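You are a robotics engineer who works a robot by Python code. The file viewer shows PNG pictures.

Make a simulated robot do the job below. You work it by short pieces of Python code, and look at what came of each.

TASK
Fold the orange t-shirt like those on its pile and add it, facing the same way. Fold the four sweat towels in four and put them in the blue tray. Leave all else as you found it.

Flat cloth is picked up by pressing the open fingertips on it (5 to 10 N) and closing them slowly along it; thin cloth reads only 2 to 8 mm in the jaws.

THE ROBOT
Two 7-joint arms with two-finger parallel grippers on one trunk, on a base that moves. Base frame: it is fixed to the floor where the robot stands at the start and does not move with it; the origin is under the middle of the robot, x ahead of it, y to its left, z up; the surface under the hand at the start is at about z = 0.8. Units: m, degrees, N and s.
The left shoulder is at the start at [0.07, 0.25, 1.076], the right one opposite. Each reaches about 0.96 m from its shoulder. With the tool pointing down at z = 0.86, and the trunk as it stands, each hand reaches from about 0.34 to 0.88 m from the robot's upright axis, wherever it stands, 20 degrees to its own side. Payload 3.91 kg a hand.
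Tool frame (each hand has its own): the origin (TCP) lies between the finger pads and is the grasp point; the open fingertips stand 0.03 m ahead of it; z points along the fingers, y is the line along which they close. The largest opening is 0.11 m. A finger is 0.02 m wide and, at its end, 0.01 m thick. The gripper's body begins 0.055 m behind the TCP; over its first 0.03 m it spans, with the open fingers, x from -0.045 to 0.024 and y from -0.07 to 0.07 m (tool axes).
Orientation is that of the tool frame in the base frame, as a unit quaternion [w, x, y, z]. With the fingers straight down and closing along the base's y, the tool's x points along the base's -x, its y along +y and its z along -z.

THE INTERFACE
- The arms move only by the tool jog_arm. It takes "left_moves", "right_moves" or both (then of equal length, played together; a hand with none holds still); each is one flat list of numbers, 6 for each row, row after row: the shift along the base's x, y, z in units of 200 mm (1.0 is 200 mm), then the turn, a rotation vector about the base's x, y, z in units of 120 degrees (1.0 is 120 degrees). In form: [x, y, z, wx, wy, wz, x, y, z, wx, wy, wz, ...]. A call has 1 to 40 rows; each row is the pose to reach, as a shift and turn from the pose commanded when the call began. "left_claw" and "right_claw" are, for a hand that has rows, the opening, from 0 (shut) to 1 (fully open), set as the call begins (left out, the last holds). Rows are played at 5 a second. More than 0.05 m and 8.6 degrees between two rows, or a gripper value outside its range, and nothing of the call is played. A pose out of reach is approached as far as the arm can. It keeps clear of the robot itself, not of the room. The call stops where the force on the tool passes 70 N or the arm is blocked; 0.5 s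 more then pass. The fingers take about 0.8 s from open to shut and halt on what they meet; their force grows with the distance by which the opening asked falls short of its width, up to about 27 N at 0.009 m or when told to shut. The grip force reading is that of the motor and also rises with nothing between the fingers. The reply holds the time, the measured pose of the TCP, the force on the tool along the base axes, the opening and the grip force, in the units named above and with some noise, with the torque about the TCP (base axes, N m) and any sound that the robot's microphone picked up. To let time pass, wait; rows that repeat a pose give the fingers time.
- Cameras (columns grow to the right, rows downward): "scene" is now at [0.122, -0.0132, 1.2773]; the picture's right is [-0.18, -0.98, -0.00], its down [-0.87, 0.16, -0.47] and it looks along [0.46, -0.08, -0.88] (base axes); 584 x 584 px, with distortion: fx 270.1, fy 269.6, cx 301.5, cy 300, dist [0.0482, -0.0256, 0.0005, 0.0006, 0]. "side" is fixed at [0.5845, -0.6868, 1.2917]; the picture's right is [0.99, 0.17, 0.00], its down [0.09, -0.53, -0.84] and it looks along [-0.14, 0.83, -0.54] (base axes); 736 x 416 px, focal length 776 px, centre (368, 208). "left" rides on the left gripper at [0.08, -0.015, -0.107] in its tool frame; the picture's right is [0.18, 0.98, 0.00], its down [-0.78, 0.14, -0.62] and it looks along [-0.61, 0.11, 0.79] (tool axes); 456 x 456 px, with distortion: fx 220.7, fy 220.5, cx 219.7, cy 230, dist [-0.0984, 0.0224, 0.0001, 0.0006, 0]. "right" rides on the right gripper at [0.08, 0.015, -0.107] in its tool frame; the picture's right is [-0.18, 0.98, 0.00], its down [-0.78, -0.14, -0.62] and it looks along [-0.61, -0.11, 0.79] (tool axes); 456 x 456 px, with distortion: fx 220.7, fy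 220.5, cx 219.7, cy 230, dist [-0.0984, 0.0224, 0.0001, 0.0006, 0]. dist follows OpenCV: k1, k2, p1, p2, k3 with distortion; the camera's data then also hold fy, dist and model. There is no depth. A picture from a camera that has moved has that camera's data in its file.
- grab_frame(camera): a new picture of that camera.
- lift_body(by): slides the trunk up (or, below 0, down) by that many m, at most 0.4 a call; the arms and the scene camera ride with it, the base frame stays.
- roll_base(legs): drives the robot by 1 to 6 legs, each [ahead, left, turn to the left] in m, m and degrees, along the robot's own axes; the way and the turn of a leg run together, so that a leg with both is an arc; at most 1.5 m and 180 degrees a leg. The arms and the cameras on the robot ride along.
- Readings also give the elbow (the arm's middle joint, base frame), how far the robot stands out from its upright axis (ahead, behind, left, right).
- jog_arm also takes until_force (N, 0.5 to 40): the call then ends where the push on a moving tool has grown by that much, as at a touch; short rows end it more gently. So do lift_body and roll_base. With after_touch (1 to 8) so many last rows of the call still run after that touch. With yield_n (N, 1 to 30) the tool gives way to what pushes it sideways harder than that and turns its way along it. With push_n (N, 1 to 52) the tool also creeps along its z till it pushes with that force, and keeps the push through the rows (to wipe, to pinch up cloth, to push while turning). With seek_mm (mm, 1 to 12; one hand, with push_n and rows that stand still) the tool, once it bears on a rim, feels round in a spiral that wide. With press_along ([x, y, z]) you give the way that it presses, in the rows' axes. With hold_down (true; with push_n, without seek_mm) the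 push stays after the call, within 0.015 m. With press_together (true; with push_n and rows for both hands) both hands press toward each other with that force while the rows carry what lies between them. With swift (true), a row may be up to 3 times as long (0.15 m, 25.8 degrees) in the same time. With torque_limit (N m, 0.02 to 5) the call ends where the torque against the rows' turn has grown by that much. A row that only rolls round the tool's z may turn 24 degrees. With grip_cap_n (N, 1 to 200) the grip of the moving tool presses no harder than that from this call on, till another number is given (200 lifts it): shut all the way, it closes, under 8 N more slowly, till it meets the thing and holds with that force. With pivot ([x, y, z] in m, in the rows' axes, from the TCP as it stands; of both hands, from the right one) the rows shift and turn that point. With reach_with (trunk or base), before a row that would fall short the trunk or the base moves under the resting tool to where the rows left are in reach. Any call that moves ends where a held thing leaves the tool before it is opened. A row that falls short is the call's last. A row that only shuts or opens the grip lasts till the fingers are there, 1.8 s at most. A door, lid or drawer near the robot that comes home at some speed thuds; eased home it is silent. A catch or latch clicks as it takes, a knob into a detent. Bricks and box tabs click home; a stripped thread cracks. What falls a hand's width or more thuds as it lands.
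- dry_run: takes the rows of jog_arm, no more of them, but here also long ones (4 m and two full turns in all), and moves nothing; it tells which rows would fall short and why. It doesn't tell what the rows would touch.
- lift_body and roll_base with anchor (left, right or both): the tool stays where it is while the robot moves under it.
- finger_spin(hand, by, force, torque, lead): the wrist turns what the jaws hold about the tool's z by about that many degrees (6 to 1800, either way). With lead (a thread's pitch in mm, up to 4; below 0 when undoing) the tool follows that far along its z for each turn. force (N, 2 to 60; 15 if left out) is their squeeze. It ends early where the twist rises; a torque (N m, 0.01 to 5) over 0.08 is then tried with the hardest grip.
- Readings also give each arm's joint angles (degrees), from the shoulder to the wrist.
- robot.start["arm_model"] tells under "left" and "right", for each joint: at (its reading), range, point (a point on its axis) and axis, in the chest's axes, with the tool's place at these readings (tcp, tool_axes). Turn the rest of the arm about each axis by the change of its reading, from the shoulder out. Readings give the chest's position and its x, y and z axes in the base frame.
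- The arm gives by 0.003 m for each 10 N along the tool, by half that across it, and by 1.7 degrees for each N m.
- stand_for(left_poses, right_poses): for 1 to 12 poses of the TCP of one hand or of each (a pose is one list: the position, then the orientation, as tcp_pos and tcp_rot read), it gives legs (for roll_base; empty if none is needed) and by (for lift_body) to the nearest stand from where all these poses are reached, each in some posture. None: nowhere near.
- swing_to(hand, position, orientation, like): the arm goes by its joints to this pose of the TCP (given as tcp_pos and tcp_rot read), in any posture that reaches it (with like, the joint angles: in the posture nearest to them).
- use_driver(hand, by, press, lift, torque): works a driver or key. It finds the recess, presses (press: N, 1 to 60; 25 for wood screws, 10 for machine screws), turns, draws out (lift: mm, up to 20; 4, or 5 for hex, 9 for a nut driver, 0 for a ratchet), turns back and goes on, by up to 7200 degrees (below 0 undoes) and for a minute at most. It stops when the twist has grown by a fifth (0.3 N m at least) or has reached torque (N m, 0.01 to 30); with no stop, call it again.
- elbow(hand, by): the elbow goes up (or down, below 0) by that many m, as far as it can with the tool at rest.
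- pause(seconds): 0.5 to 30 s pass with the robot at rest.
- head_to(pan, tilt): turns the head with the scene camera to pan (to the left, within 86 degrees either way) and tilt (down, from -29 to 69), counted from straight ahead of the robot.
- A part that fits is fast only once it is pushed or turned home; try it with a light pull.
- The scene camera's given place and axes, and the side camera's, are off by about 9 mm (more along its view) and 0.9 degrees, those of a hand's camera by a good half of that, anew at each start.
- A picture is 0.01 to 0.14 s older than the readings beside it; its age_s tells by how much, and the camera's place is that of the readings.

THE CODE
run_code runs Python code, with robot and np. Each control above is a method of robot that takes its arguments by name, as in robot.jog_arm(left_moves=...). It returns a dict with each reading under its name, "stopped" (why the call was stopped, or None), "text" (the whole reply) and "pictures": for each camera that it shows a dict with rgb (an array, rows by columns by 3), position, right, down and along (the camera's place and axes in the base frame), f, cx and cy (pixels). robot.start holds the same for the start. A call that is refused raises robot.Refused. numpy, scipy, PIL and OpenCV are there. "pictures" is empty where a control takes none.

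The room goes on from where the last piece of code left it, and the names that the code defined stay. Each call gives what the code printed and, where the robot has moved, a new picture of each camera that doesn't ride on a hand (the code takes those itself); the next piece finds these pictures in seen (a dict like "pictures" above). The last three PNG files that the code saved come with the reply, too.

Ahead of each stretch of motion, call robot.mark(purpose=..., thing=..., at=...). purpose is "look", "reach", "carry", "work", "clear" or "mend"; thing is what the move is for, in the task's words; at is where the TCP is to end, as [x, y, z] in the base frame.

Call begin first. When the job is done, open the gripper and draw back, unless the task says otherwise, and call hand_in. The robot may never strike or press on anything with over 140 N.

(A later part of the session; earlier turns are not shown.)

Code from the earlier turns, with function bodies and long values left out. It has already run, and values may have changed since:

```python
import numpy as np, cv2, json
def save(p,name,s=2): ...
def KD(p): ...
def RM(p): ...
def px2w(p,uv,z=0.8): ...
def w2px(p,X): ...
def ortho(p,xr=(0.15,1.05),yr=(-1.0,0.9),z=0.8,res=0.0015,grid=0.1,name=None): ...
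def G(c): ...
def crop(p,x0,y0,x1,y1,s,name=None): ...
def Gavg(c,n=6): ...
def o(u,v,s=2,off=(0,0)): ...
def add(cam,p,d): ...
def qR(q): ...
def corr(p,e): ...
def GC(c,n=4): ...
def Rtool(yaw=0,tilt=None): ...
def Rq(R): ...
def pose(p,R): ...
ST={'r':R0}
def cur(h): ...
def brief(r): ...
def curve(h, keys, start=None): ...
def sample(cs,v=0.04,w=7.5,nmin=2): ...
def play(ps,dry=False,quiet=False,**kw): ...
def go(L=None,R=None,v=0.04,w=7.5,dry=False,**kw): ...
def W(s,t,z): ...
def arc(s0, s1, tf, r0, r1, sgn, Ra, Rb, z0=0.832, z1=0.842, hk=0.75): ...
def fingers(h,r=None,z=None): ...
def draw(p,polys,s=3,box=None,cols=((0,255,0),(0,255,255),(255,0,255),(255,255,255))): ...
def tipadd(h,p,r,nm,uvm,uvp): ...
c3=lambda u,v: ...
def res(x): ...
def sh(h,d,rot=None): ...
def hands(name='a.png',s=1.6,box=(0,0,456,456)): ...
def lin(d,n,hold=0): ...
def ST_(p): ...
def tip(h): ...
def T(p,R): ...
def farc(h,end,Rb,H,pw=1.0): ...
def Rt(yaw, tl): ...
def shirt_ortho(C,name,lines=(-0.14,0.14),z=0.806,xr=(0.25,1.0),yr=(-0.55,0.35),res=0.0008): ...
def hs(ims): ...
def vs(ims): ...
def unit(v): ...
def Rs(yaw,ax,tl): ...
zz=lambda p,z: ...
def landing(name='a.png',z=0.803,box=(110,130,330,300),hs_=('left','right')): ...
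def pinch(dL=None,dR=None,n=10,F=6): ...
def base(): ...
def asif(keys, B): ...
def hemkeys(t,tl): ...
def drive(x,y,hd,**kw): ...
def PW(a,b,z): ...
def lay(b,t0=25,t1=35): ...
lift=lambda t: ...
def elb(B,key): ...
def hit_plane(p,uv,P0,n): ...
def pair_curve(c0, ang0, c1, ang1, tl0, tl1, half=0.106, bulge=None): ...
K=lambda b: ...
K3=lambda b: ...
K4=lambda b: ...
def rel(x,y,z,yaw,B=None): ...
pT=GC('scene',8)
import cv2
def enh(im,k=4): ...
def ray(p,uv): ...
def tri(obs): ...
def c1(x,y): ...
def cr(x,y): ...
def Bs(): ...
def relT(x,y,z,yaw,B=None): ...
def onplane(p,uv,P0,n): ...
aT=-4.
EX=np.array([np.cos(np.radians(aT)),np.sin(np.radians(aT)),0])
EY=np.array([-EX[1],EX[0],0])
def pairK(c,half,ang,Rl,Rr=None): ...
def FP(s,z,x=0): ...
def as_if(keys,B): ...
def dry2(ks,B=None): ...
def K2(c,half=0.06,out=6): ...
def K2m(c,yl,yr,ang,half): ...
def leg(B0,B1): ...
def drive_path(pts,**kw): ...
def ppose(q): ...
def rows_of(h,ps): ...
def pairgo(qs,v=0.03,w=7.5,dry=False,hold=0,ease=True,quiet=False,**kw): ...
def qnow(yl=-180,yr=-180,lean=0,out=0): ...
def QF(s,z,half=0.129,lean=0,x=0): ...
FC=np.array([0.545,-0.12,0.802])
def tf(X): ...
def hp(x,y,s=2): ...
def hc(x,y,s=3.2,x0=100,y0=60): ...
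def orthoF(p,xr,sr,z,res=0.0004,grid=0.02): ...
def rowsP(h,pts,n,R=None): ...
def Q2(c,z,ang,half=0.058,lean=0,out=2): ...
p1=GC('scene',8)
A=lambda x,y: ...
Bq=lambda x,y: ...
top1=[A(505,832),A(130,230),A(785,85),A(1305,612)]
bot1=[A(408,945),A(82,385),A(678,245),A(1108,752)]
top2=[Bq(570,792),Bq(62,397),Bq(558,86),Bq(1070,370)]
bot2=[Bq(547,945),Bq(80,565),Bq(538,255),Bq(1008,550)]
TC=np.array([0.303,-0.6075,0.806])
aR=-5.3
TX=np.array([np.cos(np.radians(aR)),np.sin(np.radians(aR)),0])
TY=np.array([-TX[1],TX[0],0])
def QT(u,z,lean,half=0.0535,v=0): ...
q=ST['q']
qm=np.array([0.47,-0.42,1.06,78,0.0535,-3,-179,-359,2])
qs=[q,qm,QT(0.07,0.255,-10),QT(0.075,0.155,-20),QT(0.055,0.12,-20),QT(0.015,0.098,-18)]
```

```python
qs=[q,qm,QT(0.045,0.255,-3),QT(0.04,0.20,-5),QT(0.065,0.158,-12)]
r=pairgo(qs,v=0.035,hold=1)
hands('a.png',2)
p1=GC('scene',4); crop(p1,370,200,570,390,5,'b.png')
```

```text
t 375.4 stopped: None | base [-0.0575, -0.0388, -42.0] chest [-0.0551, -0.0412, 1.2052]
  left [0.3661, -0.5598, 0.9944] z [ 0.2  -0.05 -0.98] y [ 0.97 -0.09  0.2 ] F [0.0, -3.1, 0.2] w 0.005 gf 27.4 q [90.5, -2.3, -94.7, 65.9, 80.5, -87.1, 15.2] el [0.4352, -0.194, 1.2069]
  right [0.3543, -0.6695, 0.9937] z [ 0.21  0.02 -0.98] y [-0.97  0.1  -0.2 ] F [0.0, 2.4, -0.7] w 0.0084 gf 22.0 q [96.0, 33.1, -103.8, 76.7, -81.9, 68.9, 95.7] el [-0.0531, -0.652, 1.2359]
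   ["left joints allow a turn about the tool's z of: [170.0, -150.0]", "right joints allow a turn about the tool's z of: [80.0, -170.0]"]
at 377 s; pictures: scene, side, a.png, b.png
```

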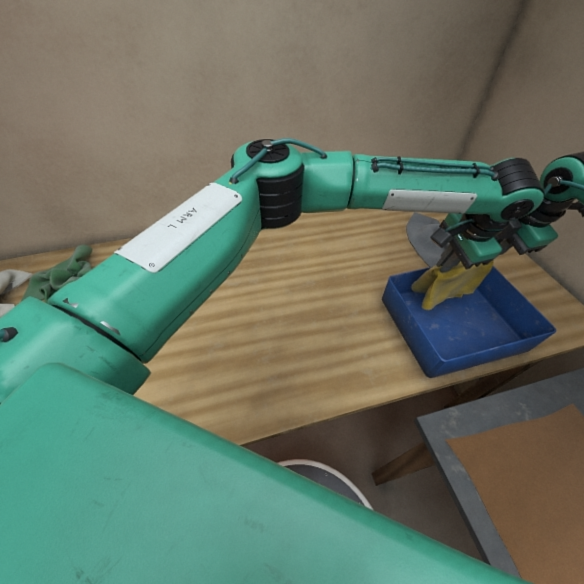

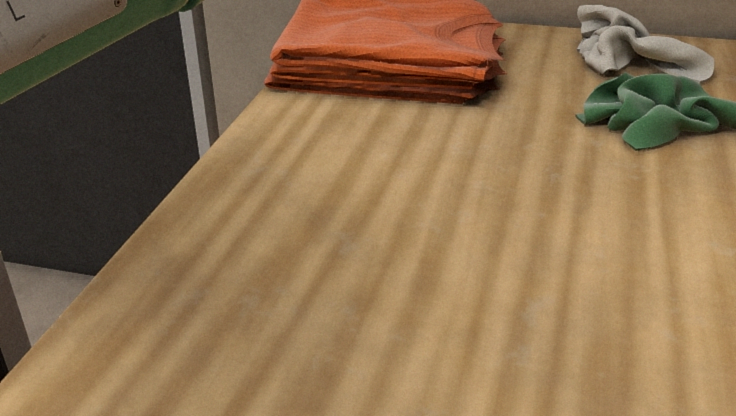

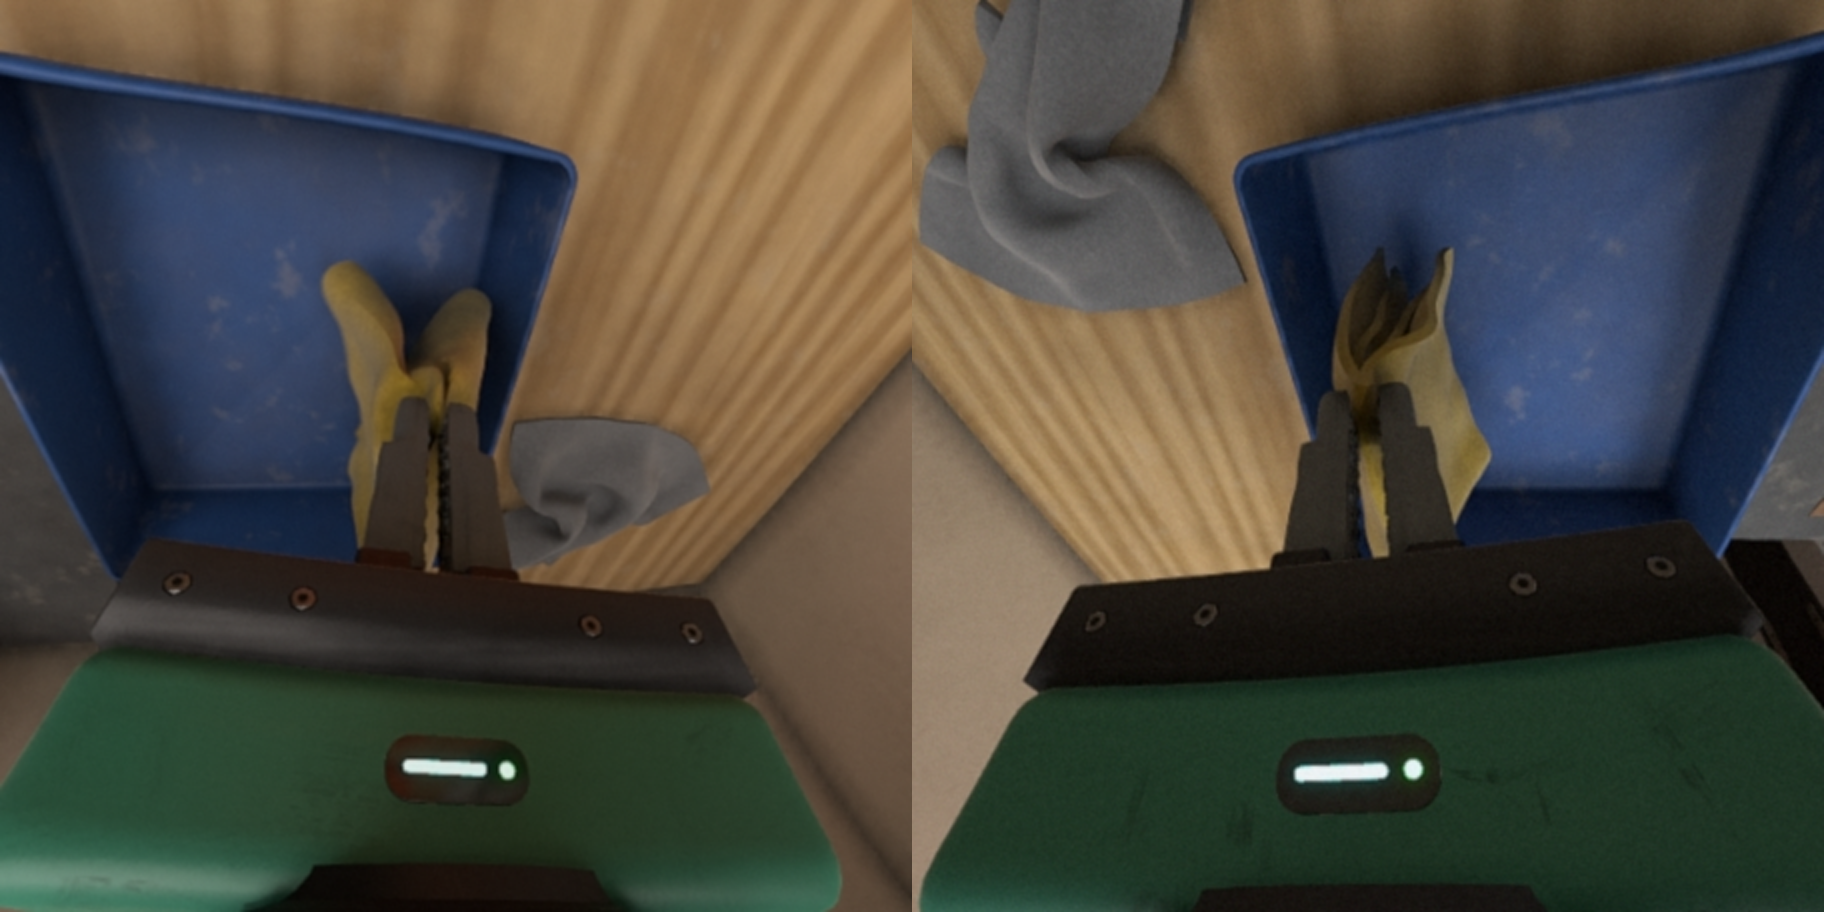

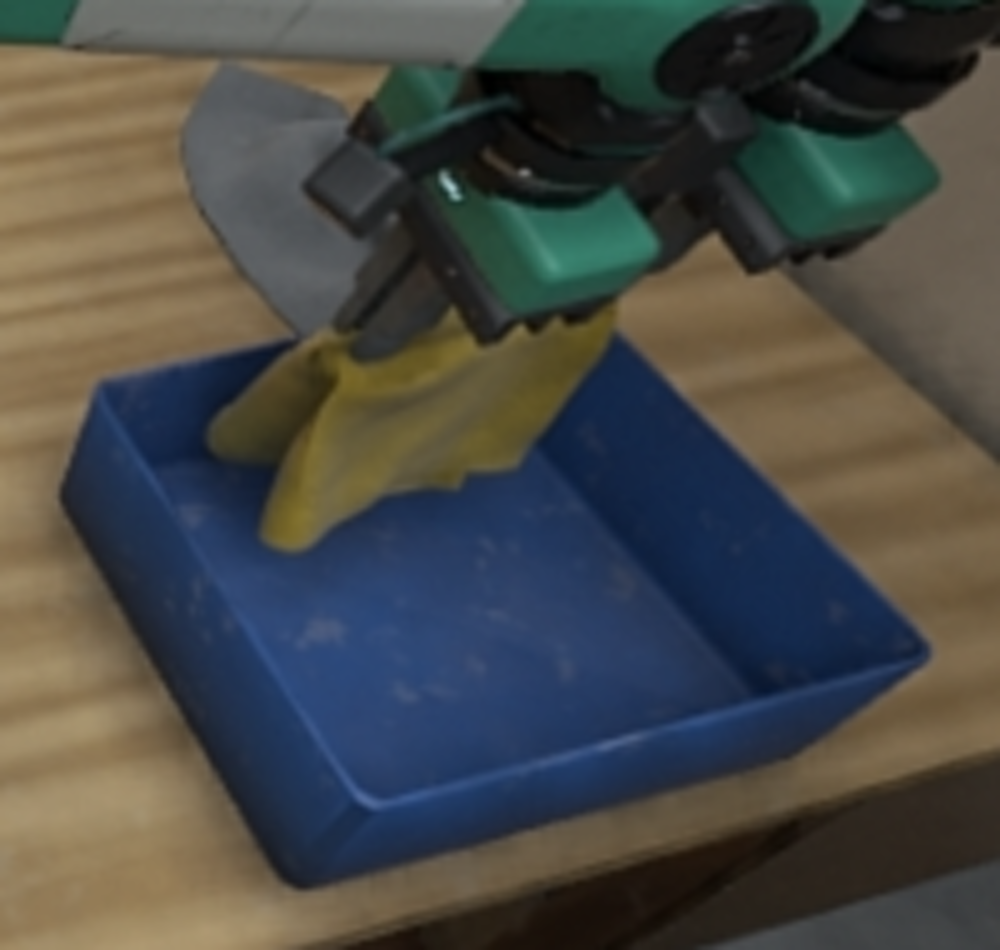

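```python
hf=0.0525
qs=[ST['q'],QT(0.098,0.146,-22,hf),QT(0.085,0.128,-22,hf),QT(0.04,0.112,-20,hf),QT(0.0,0.086,-14,hf)]
if pairgo(qs,v=0.014,dry=True):
    r=pairgo(qs,v=0.014,hold=1)
    hands('a.png',2)
    p1=GC('scene',4); crop(p1,370,200,570,390,5,'b.png')
```

```text
DRY 12 every row is in reach
t 381.8 stopped: None | base [-0.0575, -0.0388, -42.0] chest [-0.0549, -0.0414, 1.2094]
  left [0.3017, -0.5519, 0.9201] z [ 0.24 -0.06 -0.97] y [ 0.96 -0.09  0.25] F [0.2, -1.8, 0.4] w 0.005 gf 26.9 q [84.7, -6.1, -99.2, 70.2, 73.8, -84.3, 25.4] el [0.4128, -0.21, 1.1689]
  right [0.2927, -0.6592, 0.9207] z [ 0.25  0.01 -0.97] y [-0.96  0.09 -0.25] F [0.0, 1.0, -0.7] w 0.0082 gf 21.8 q [91.0, 42.1, -106.8, 88.9, -89.5, 59.1, 99.7] el [-0.113, -0.6669, 1.2081]
   ["left joints allow a turn about the tool's z of: [160.0, -150.0]", "right joints allow a turn about the tool's z of: [70.0, -170.0]"]
at 382 s; pictures: scene, side, a.png, b.png
```

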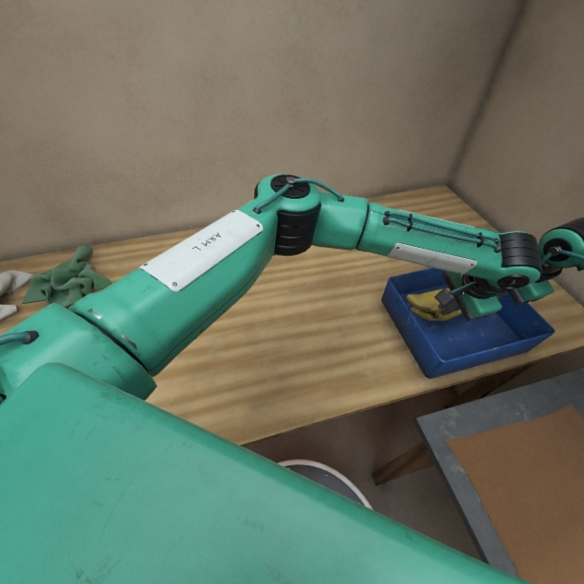

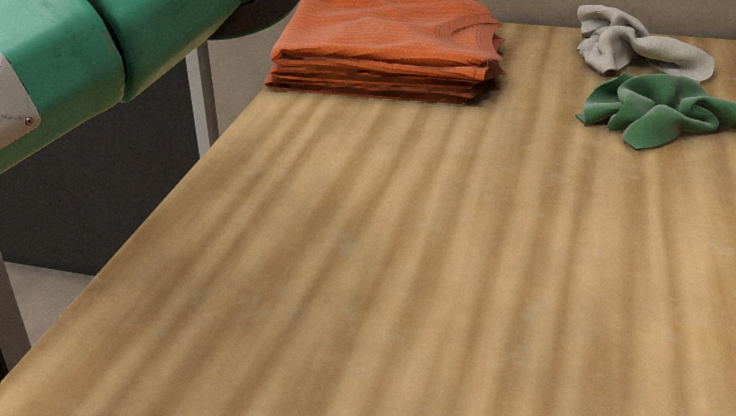

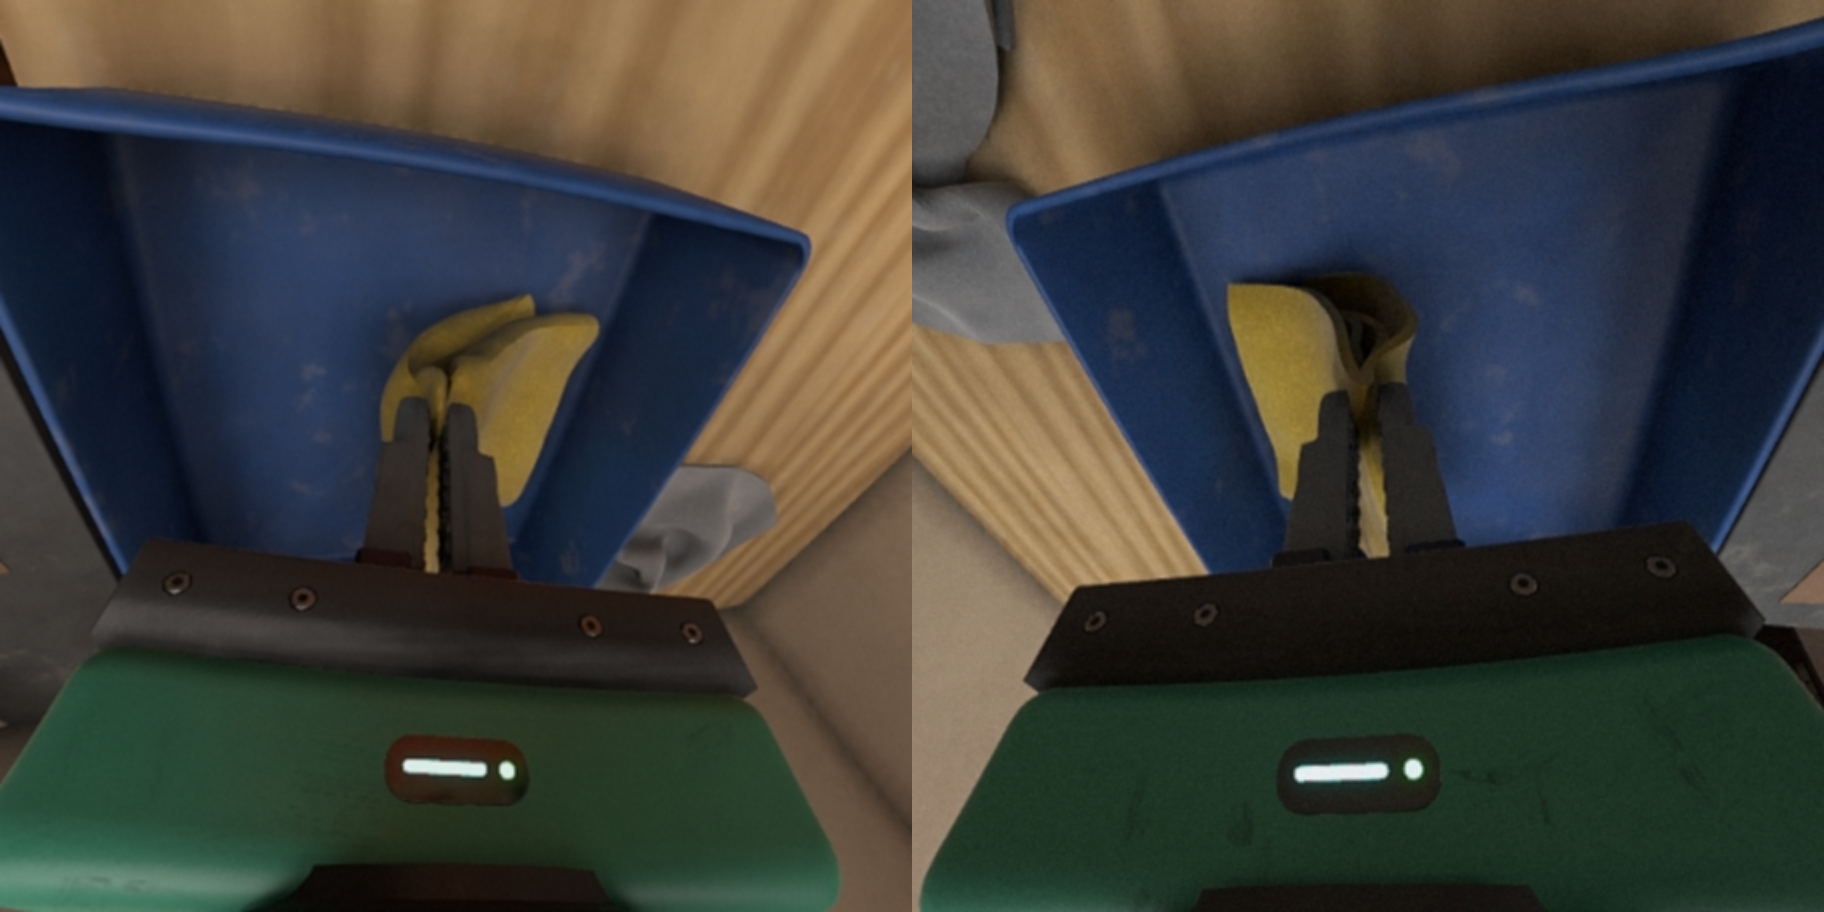

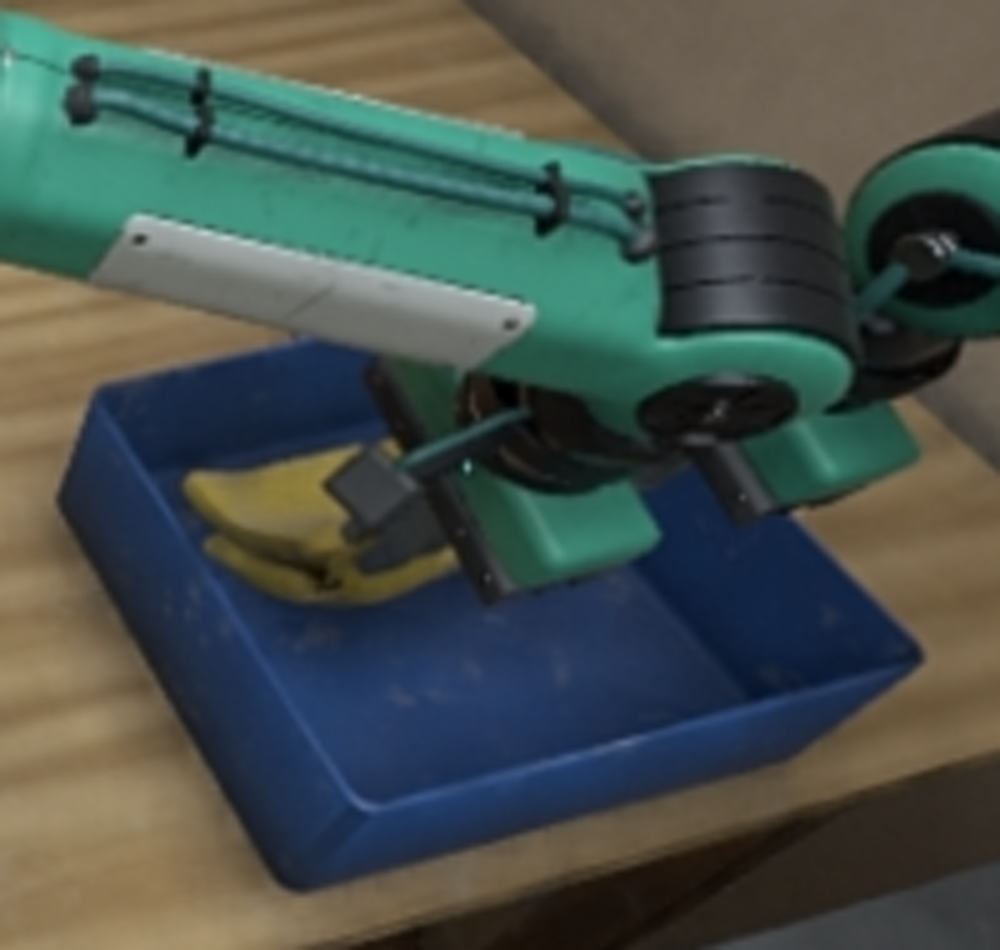

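```python
qs=[ST['q'],QT(-0.035,0.056,-8,hf),QT(-0.060,0.032,-3,hf)]
r=pairgo(qs,v=0.014,hold=1)
a=hs([G('left')['rgb'][60:300,100:380],G('right')['rgb'][60:300,80:360]])
robot.mark(purpose="clear", thing="yellow sweat towel", at=list(TC+[-0.06,0,0.18]))
qs=[ST['q'],QT(-0.068,0.033,-2,hf),QT(-0.078,0.042,0,hf),QT(-0.078,0.065,0,hf)]
r=pairgo(qs,v=0.007,left_claw=0.3,right_claw=0.3)
b=hs([G('left')['rgb'][60:300,100:380],G('right')['rgb'][60:300,80:360]])
save(vs([a,b]),'a.png',3)
```

```text
t 383.7 stopped: None | base [-0.0575, -0.0388, -42.0] chest [-0.0552, -0.0414, 1.209]
  left [0.2461, -0.5481, 0.8681] z [ 0.05 -0.04 -1.  ] y [ 0.99 -0.09  0.06] F [0.5, -1.6, 0.5] w 0.005 gf 26.9 q [78.1, -7.8, -97.6, 68.3, 77.4, -79.8, 25.2] el [0.3989, -0.213, 1.1242]
  right [0.2371, -0.6556, 0.8684] z [ 0.06  0.03 -1.  ] y [-0.99  0.09 -0.05] F [0.1, 0.4, -0.7] w 0.008 gf 21.5 q [89.5, 42.7, -111.8, 89.4, -88.4, 64.6, 99.0] el [-0.1181, -0.6681, 1.1979]
   ["left joints allow a turn about the tool's z of: [160.0, -150.0]", "right joints allow a turn about the tool's z of: [70.0, -160.0]"]
t 385.8 stopped: None | base [-0.0575, -0.0388, -42.0] chest [-0.0551, -0.0415, 1.209]
  left [0.2306, -0.5473, 0.9004] z [-0.01 -0.03 -1.  ] y [ 1.   -0.09 -0.01] F [0.1, 0.0, -0.4] w 0.0332 gf 0.2 q [79.3, -7.5, -94.1, 70.3, 80.2, -82.0, 25.8] el [0.402, -0.2128, 1.133]
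  right [0.2199, -0.6543, 0.9007] z [-0.    0.03 -1.  ] y [-1.   0.1  0. ] F [0.4, -0.9, -0.2] w 0.033 gf 0.1 q [92.8, 44.5, -111.5, 92.4, -87.0, 70.3, 100.1] el [-0.1301, -0.6701, 1.215]
   ["left joints allow a turn about the tool's z of: [160.0, -150.0]", "right joints allow a turn about the tool's z of: [70.0, -160.0]"]
at 386 s; pictures: scene, side, a.png
```

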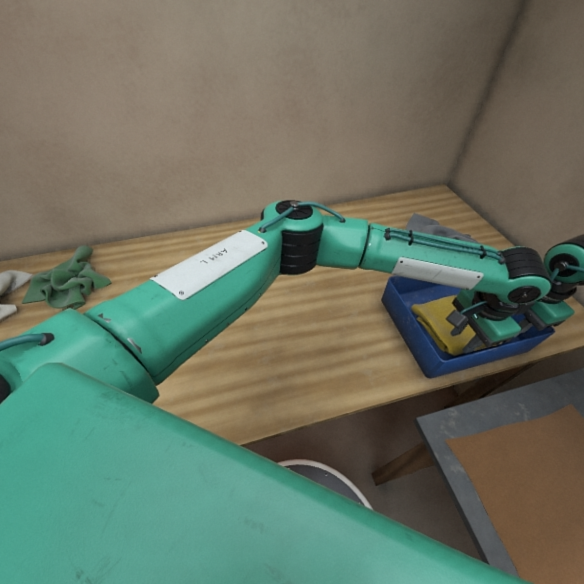

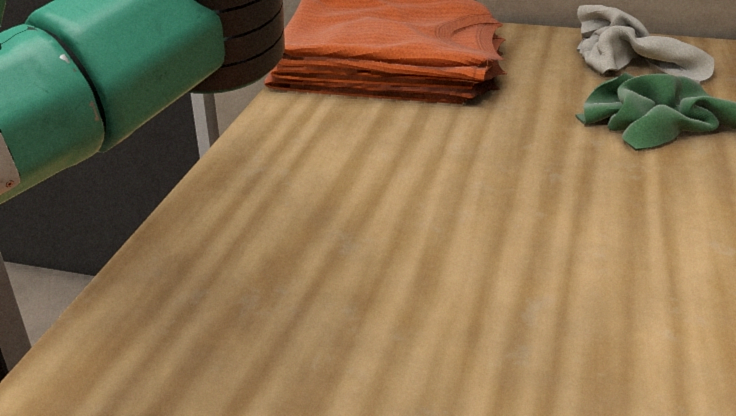

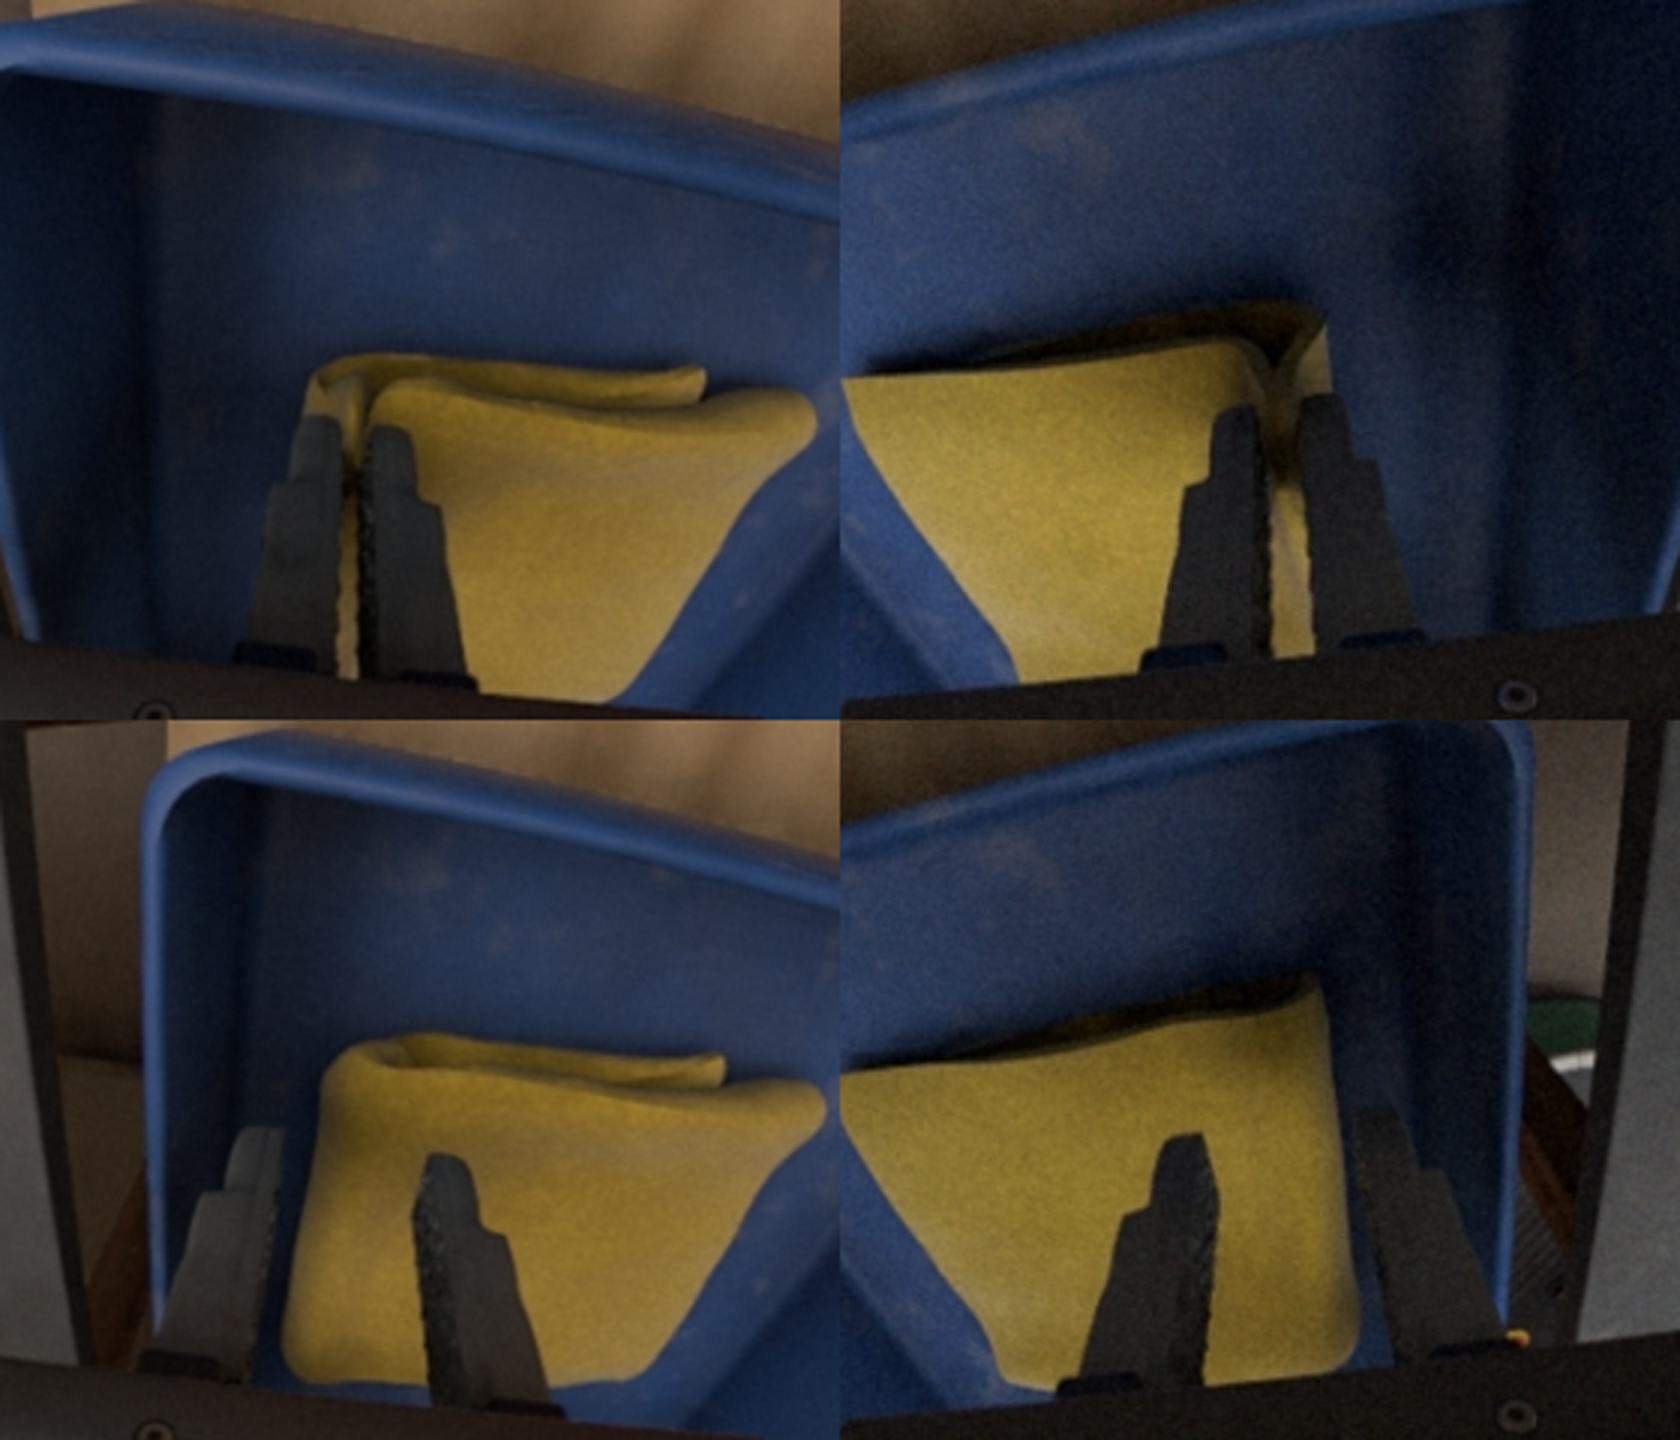

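```python
robot.mark(purpose="reach", thing="grey sweat towel", at=[0.5,-0.62,1.03])
qs=[ST['q'],QT(-0.07,0.13,0,hf),QT(0.0,0.20,0,0.06),QT(0.08,0.23,0,0.075,v=-0.01)]
if pairgo(qs,v=0.035,dry=True):
    r=pairgo(qs,v=0.035)
    pl1=GC('left',6); pr1=GC('right',6); p1=GC('scene',6)
    save(hs([pl1['rgb'],pr1['rgb']]),'a.png',2)
    ortho(p1,xr=(0.1,0.9),yr=(-1.05,-0.4),z=0.812,res=0.0007,grid=0.05,name='b.png')
```

```text
DRY 9 every row is in reach
t 388.1 stopped: None | base [-0.0575, -0.0388, -42.0] chest [-0.0548, -0.0413, 1.2093]
  left [0.389, -0.5485, 1.0668] z [-0.   -0.03 -1.  ] y [ 1.  -0.1  0. ] F [0.1, 0.0, -0.3] w 0.0332 gf 0.1 q [92.0, 1.3, -85.2, 62.3, 89.2, -93.3, 7.6] el [0.4531, -0.1759, 1.224]
  right [0.3749, -0.6997, 1.0661] z [ 0.    0.03 -1.  ] y [-1.    0.09  0.  ] F [0.1, -0.9, -0.5] w 0.033 gf 0.1 q [100.3, 22.7, -103.8, 56.5, -74.8, 87.3, 85.4] el [0.0121, -0.622, 1.2712]
   ["left joints allow a turn about the tool's z of: [180.0, -160.0]", "right joints allow a turn about the tool's z of: [90.0, -250.0]"]
at 388 s; pictures: scene, side, a.png, b.png
```

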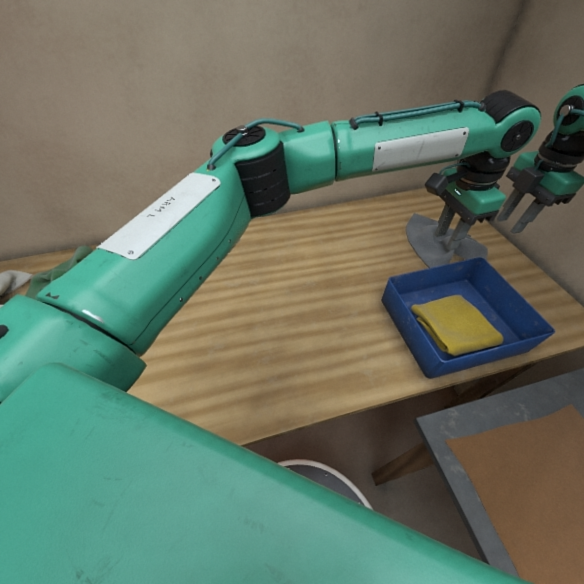

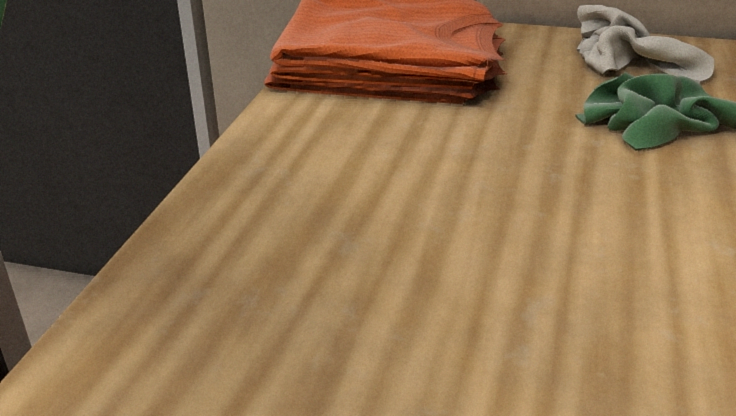

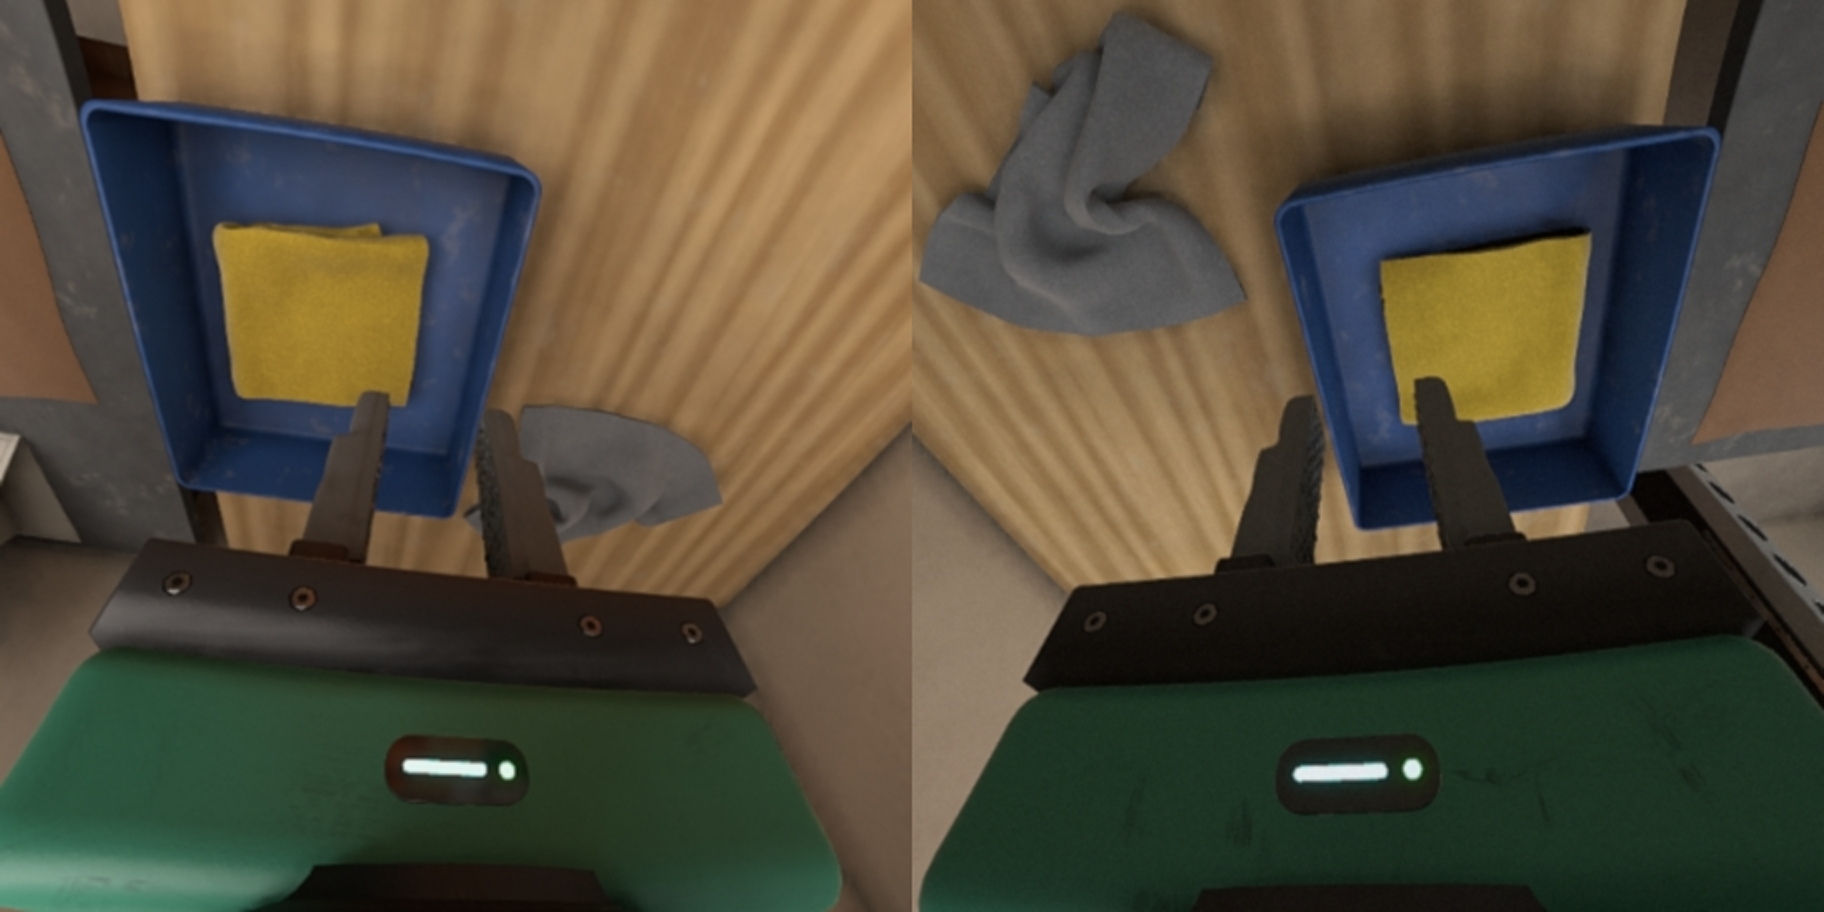

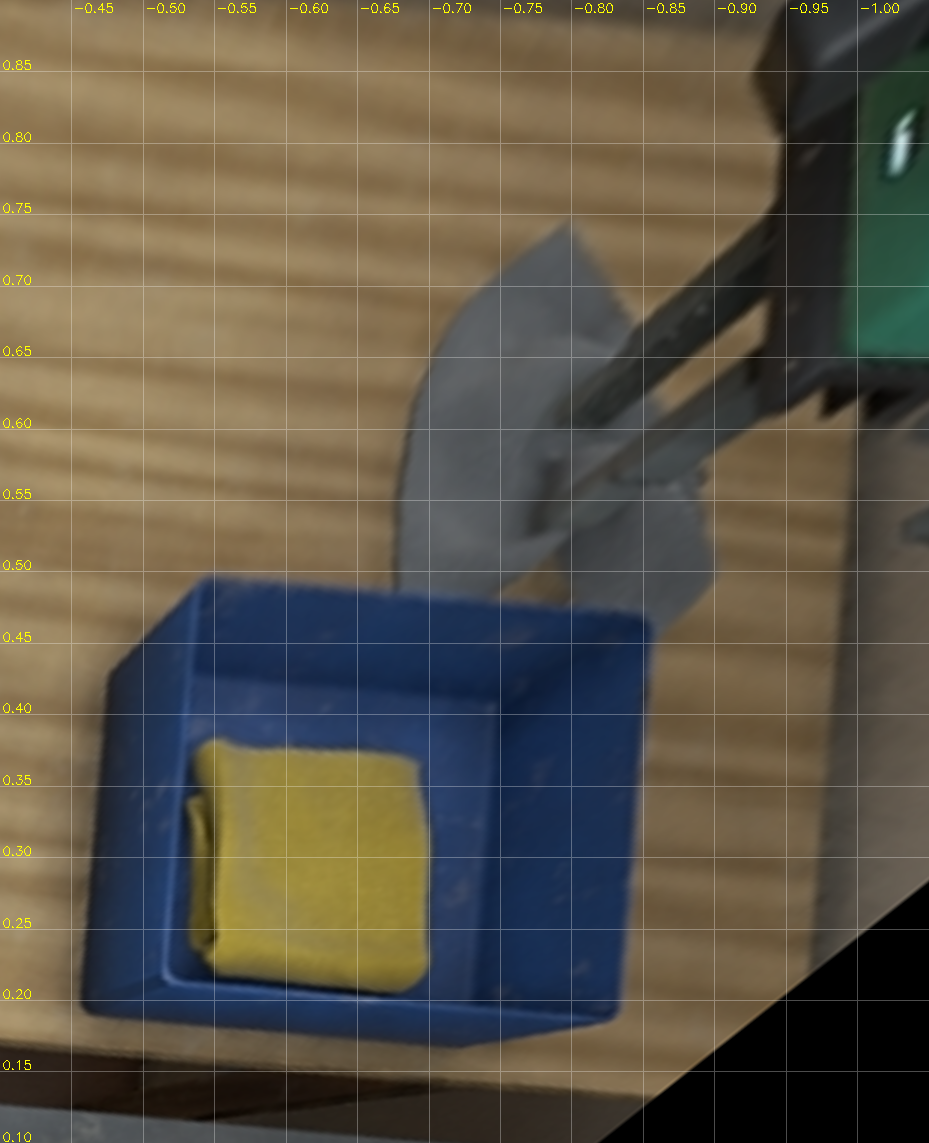

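```python
def bright(im,g=0.75): return np.clip((im/255.)**g*280,0,255).astype(np.uint8)
def orthoW(p,xr,yr,z,res=0.0004,grid=0.02,g=0.75):
    xs=np.arange(xr[1],xr[0],-res); ys=np.arange(yr[1],yr[0],-res)
    Xg,Yg=np.meshgrid(xs,ys,indexing='ij'); P=np.stack([Xg,Yg,np.full_like(Xg,z)],-1)
    uv=np.array(w2px(p,P.reshape(-1,3))).reshape(len(xs),len(ys),2).astype(np.float32)
    im=bright(cv2.remap(p['rgb'],uv[...,0],uv[...,1],cv2.INTER_CUBIC),g)
    for x in np.arange(np.ceil(xr[0]/grid)*grid,xr[1],grid):
        i=int((xr[1]-x)/res); im[max(i,0):i+1,::4]=255; cv2.putText(im,'%.2f'%x,(0,i-2),0,0.38,(0,0,255),1)
    for y in np.arange(np.ceil(yr[0]/grid)*grid,yr[1],grid):
        j=int((yr[1]-y)/res); im[::4,max(j,0):j+1]=255; cv2.putText(im,'%.2f'%y,(j+1,10),0,0.38,(0,0,255),1)
    return im
save(hs([orthoW(p,(0.18,0.42),(-0.73,-0.49),0.818) for p in (pl1,pr1)]),'a.png',1.4)
save(orthoW(pr1,(0.42,0.78),(-0.95,-0.63),0.805),'b.png',1.4)
```

```text
at 388 s; pictures: a.png, b.png
```

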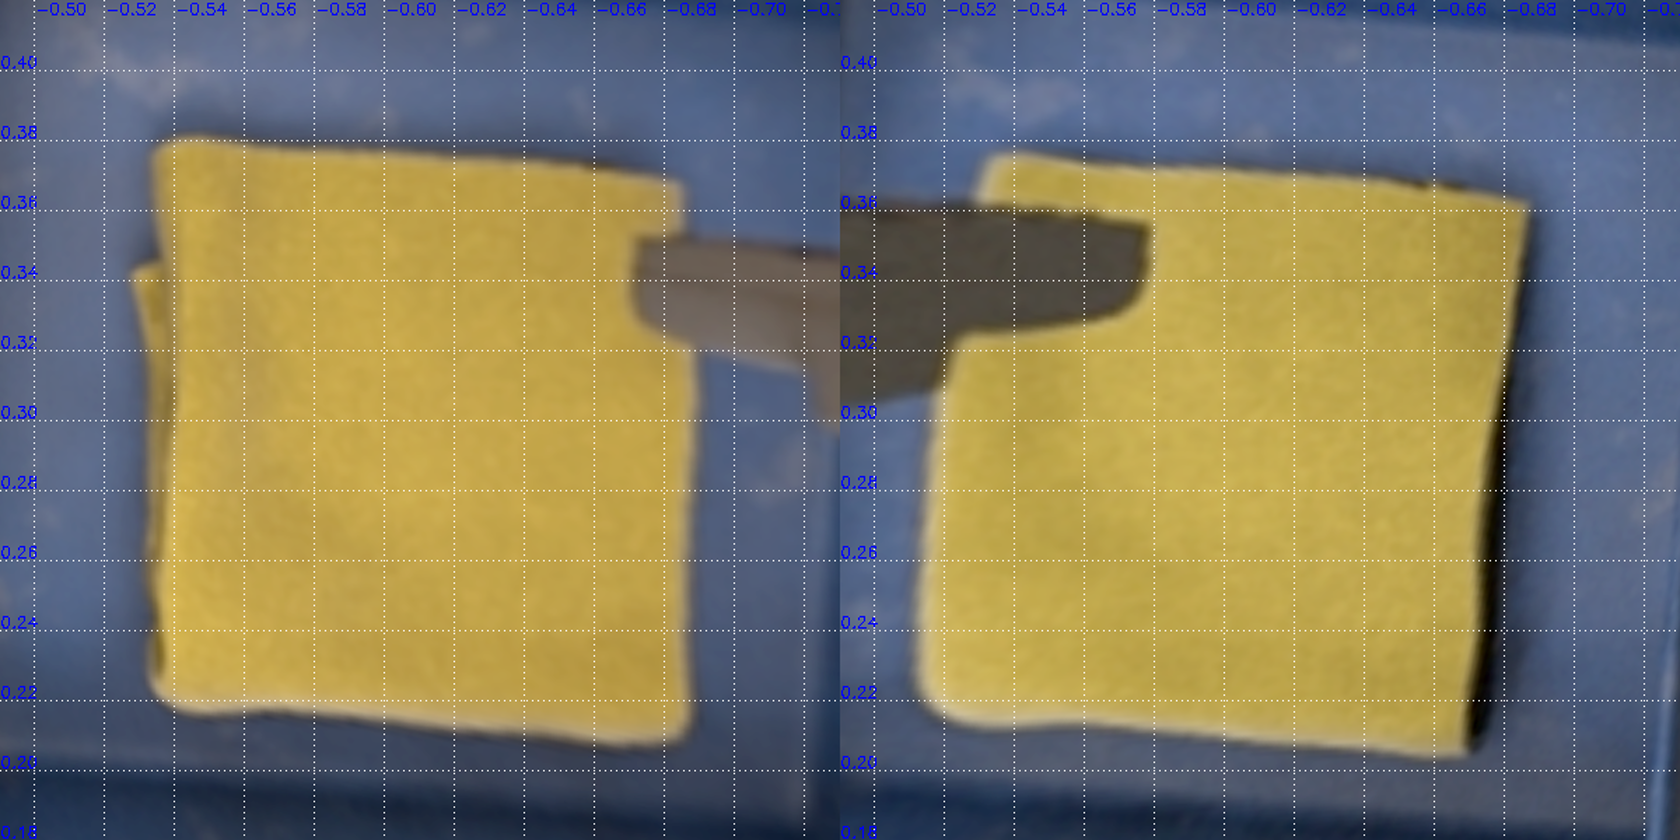

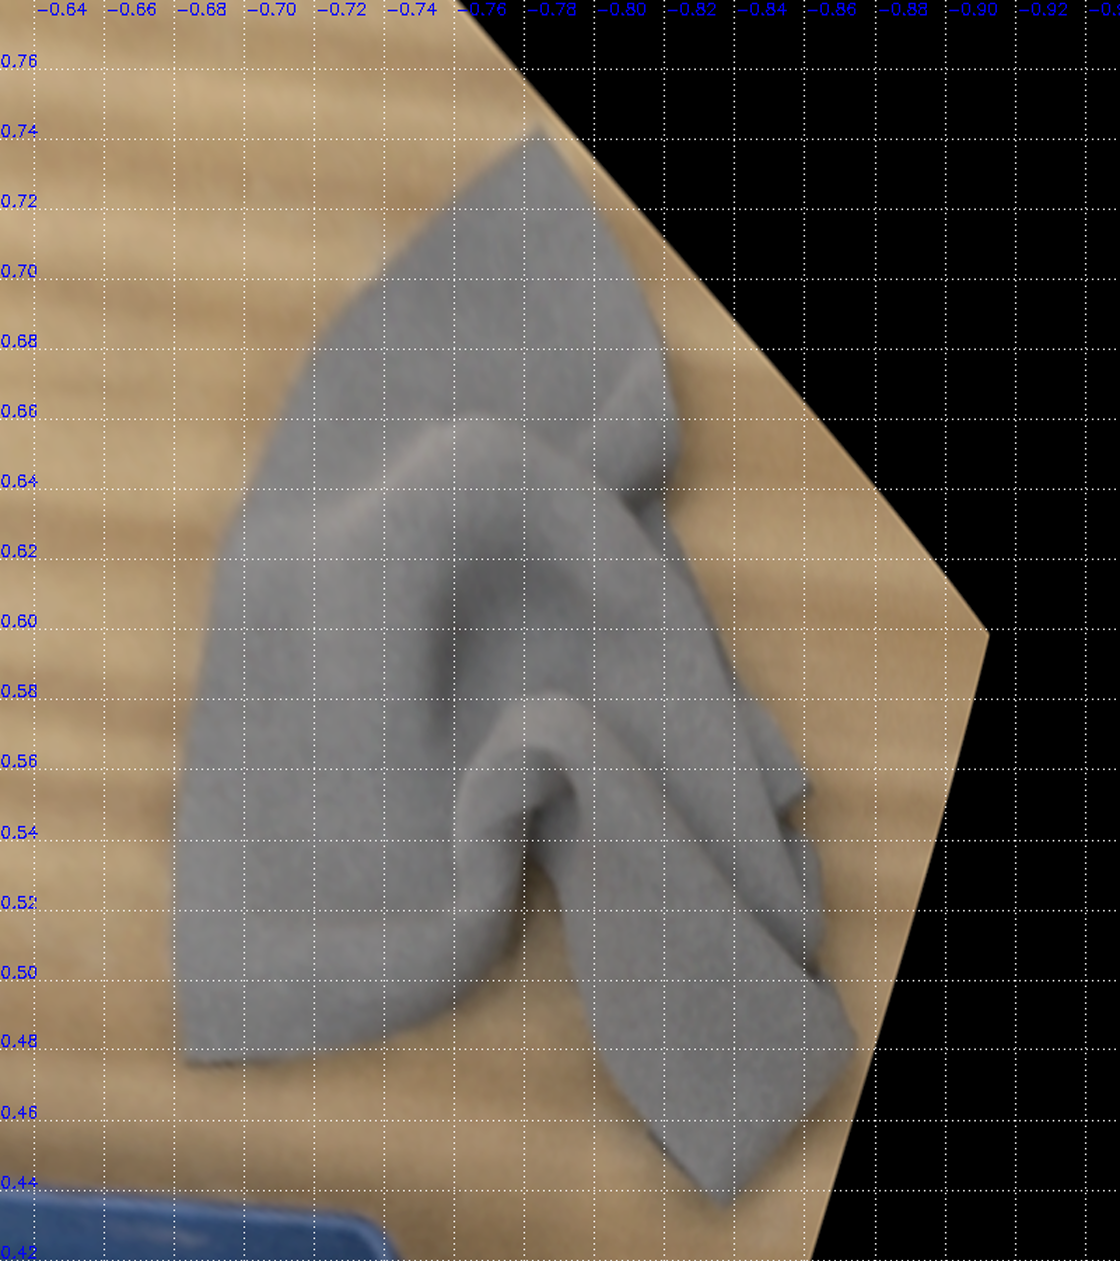

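```python
print('bench leg foot',px2w(pT,[(695/2,968/2),(684/2,955/2),(708/2,962/2)],0.0).round(3), px2w(p1,[(379,486),(373,475)],0.0).round(3))
def setF(c,a):
    global FC,aT,EX,EY
    FC=np.array([c[0],c[1],0.802]); aT=a; EX=np.array([np.cos(np.radians(a)),np.sin(np.radians(a)),0]); EY=np.array([-EX[1],EX[0],0])
def test(B,c,a):
    setF(c,a)
    lp=relT(0.5,0.22,1.03,-60,B)
    ks=[(lp,T(np.array([0.555,-0.708,0.86]),Rt(-280,0))),(lp,T(np.array([0.555,-0.708,0.805]),Rt(-280,0)))]
    print(B,c,a); dry2(ks,B)
    dry2([ppose(q) for q in (QF(-0.1,0.1),QF(-0.215,0.29),QF(-0.1,0.185),QF(0.0,0.085),QF(-0.115,0.02),QF(-0.2,0.01,0.094))],B)
    dry2([ppose(q) for q in (QT(0.05,0.27,-3),QT(0.098,0.17,-22),QT(-0.06,0.05,-3),QT(-0.08,0.08,0))],B)
test([0.02,-0.10,-36],(0.61,-0.15),-2)
test([0.03,-0.11,-40],(0.62,-0.18),-4)
```

```text
bench leg foot [[ 0.049 -0.418  0.   ]
 [ 0.081 -0.421  0.   ]
 [ 0.034 -0.446  0.   ]] [[ 0.038 -0.431  0.   ]
 [ 0.081 -0.427  0.   ]]
[0.02, -0.1, -36] (0.61, -0.15) -2
every row is in reach
every row is in reach
every row is in reach
[0.03, -0.11, -40] (0.62, -0.18) -4
every row is in reach
every row is in reach
every row is in reach
at 388 s; pictures: scene, side
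```

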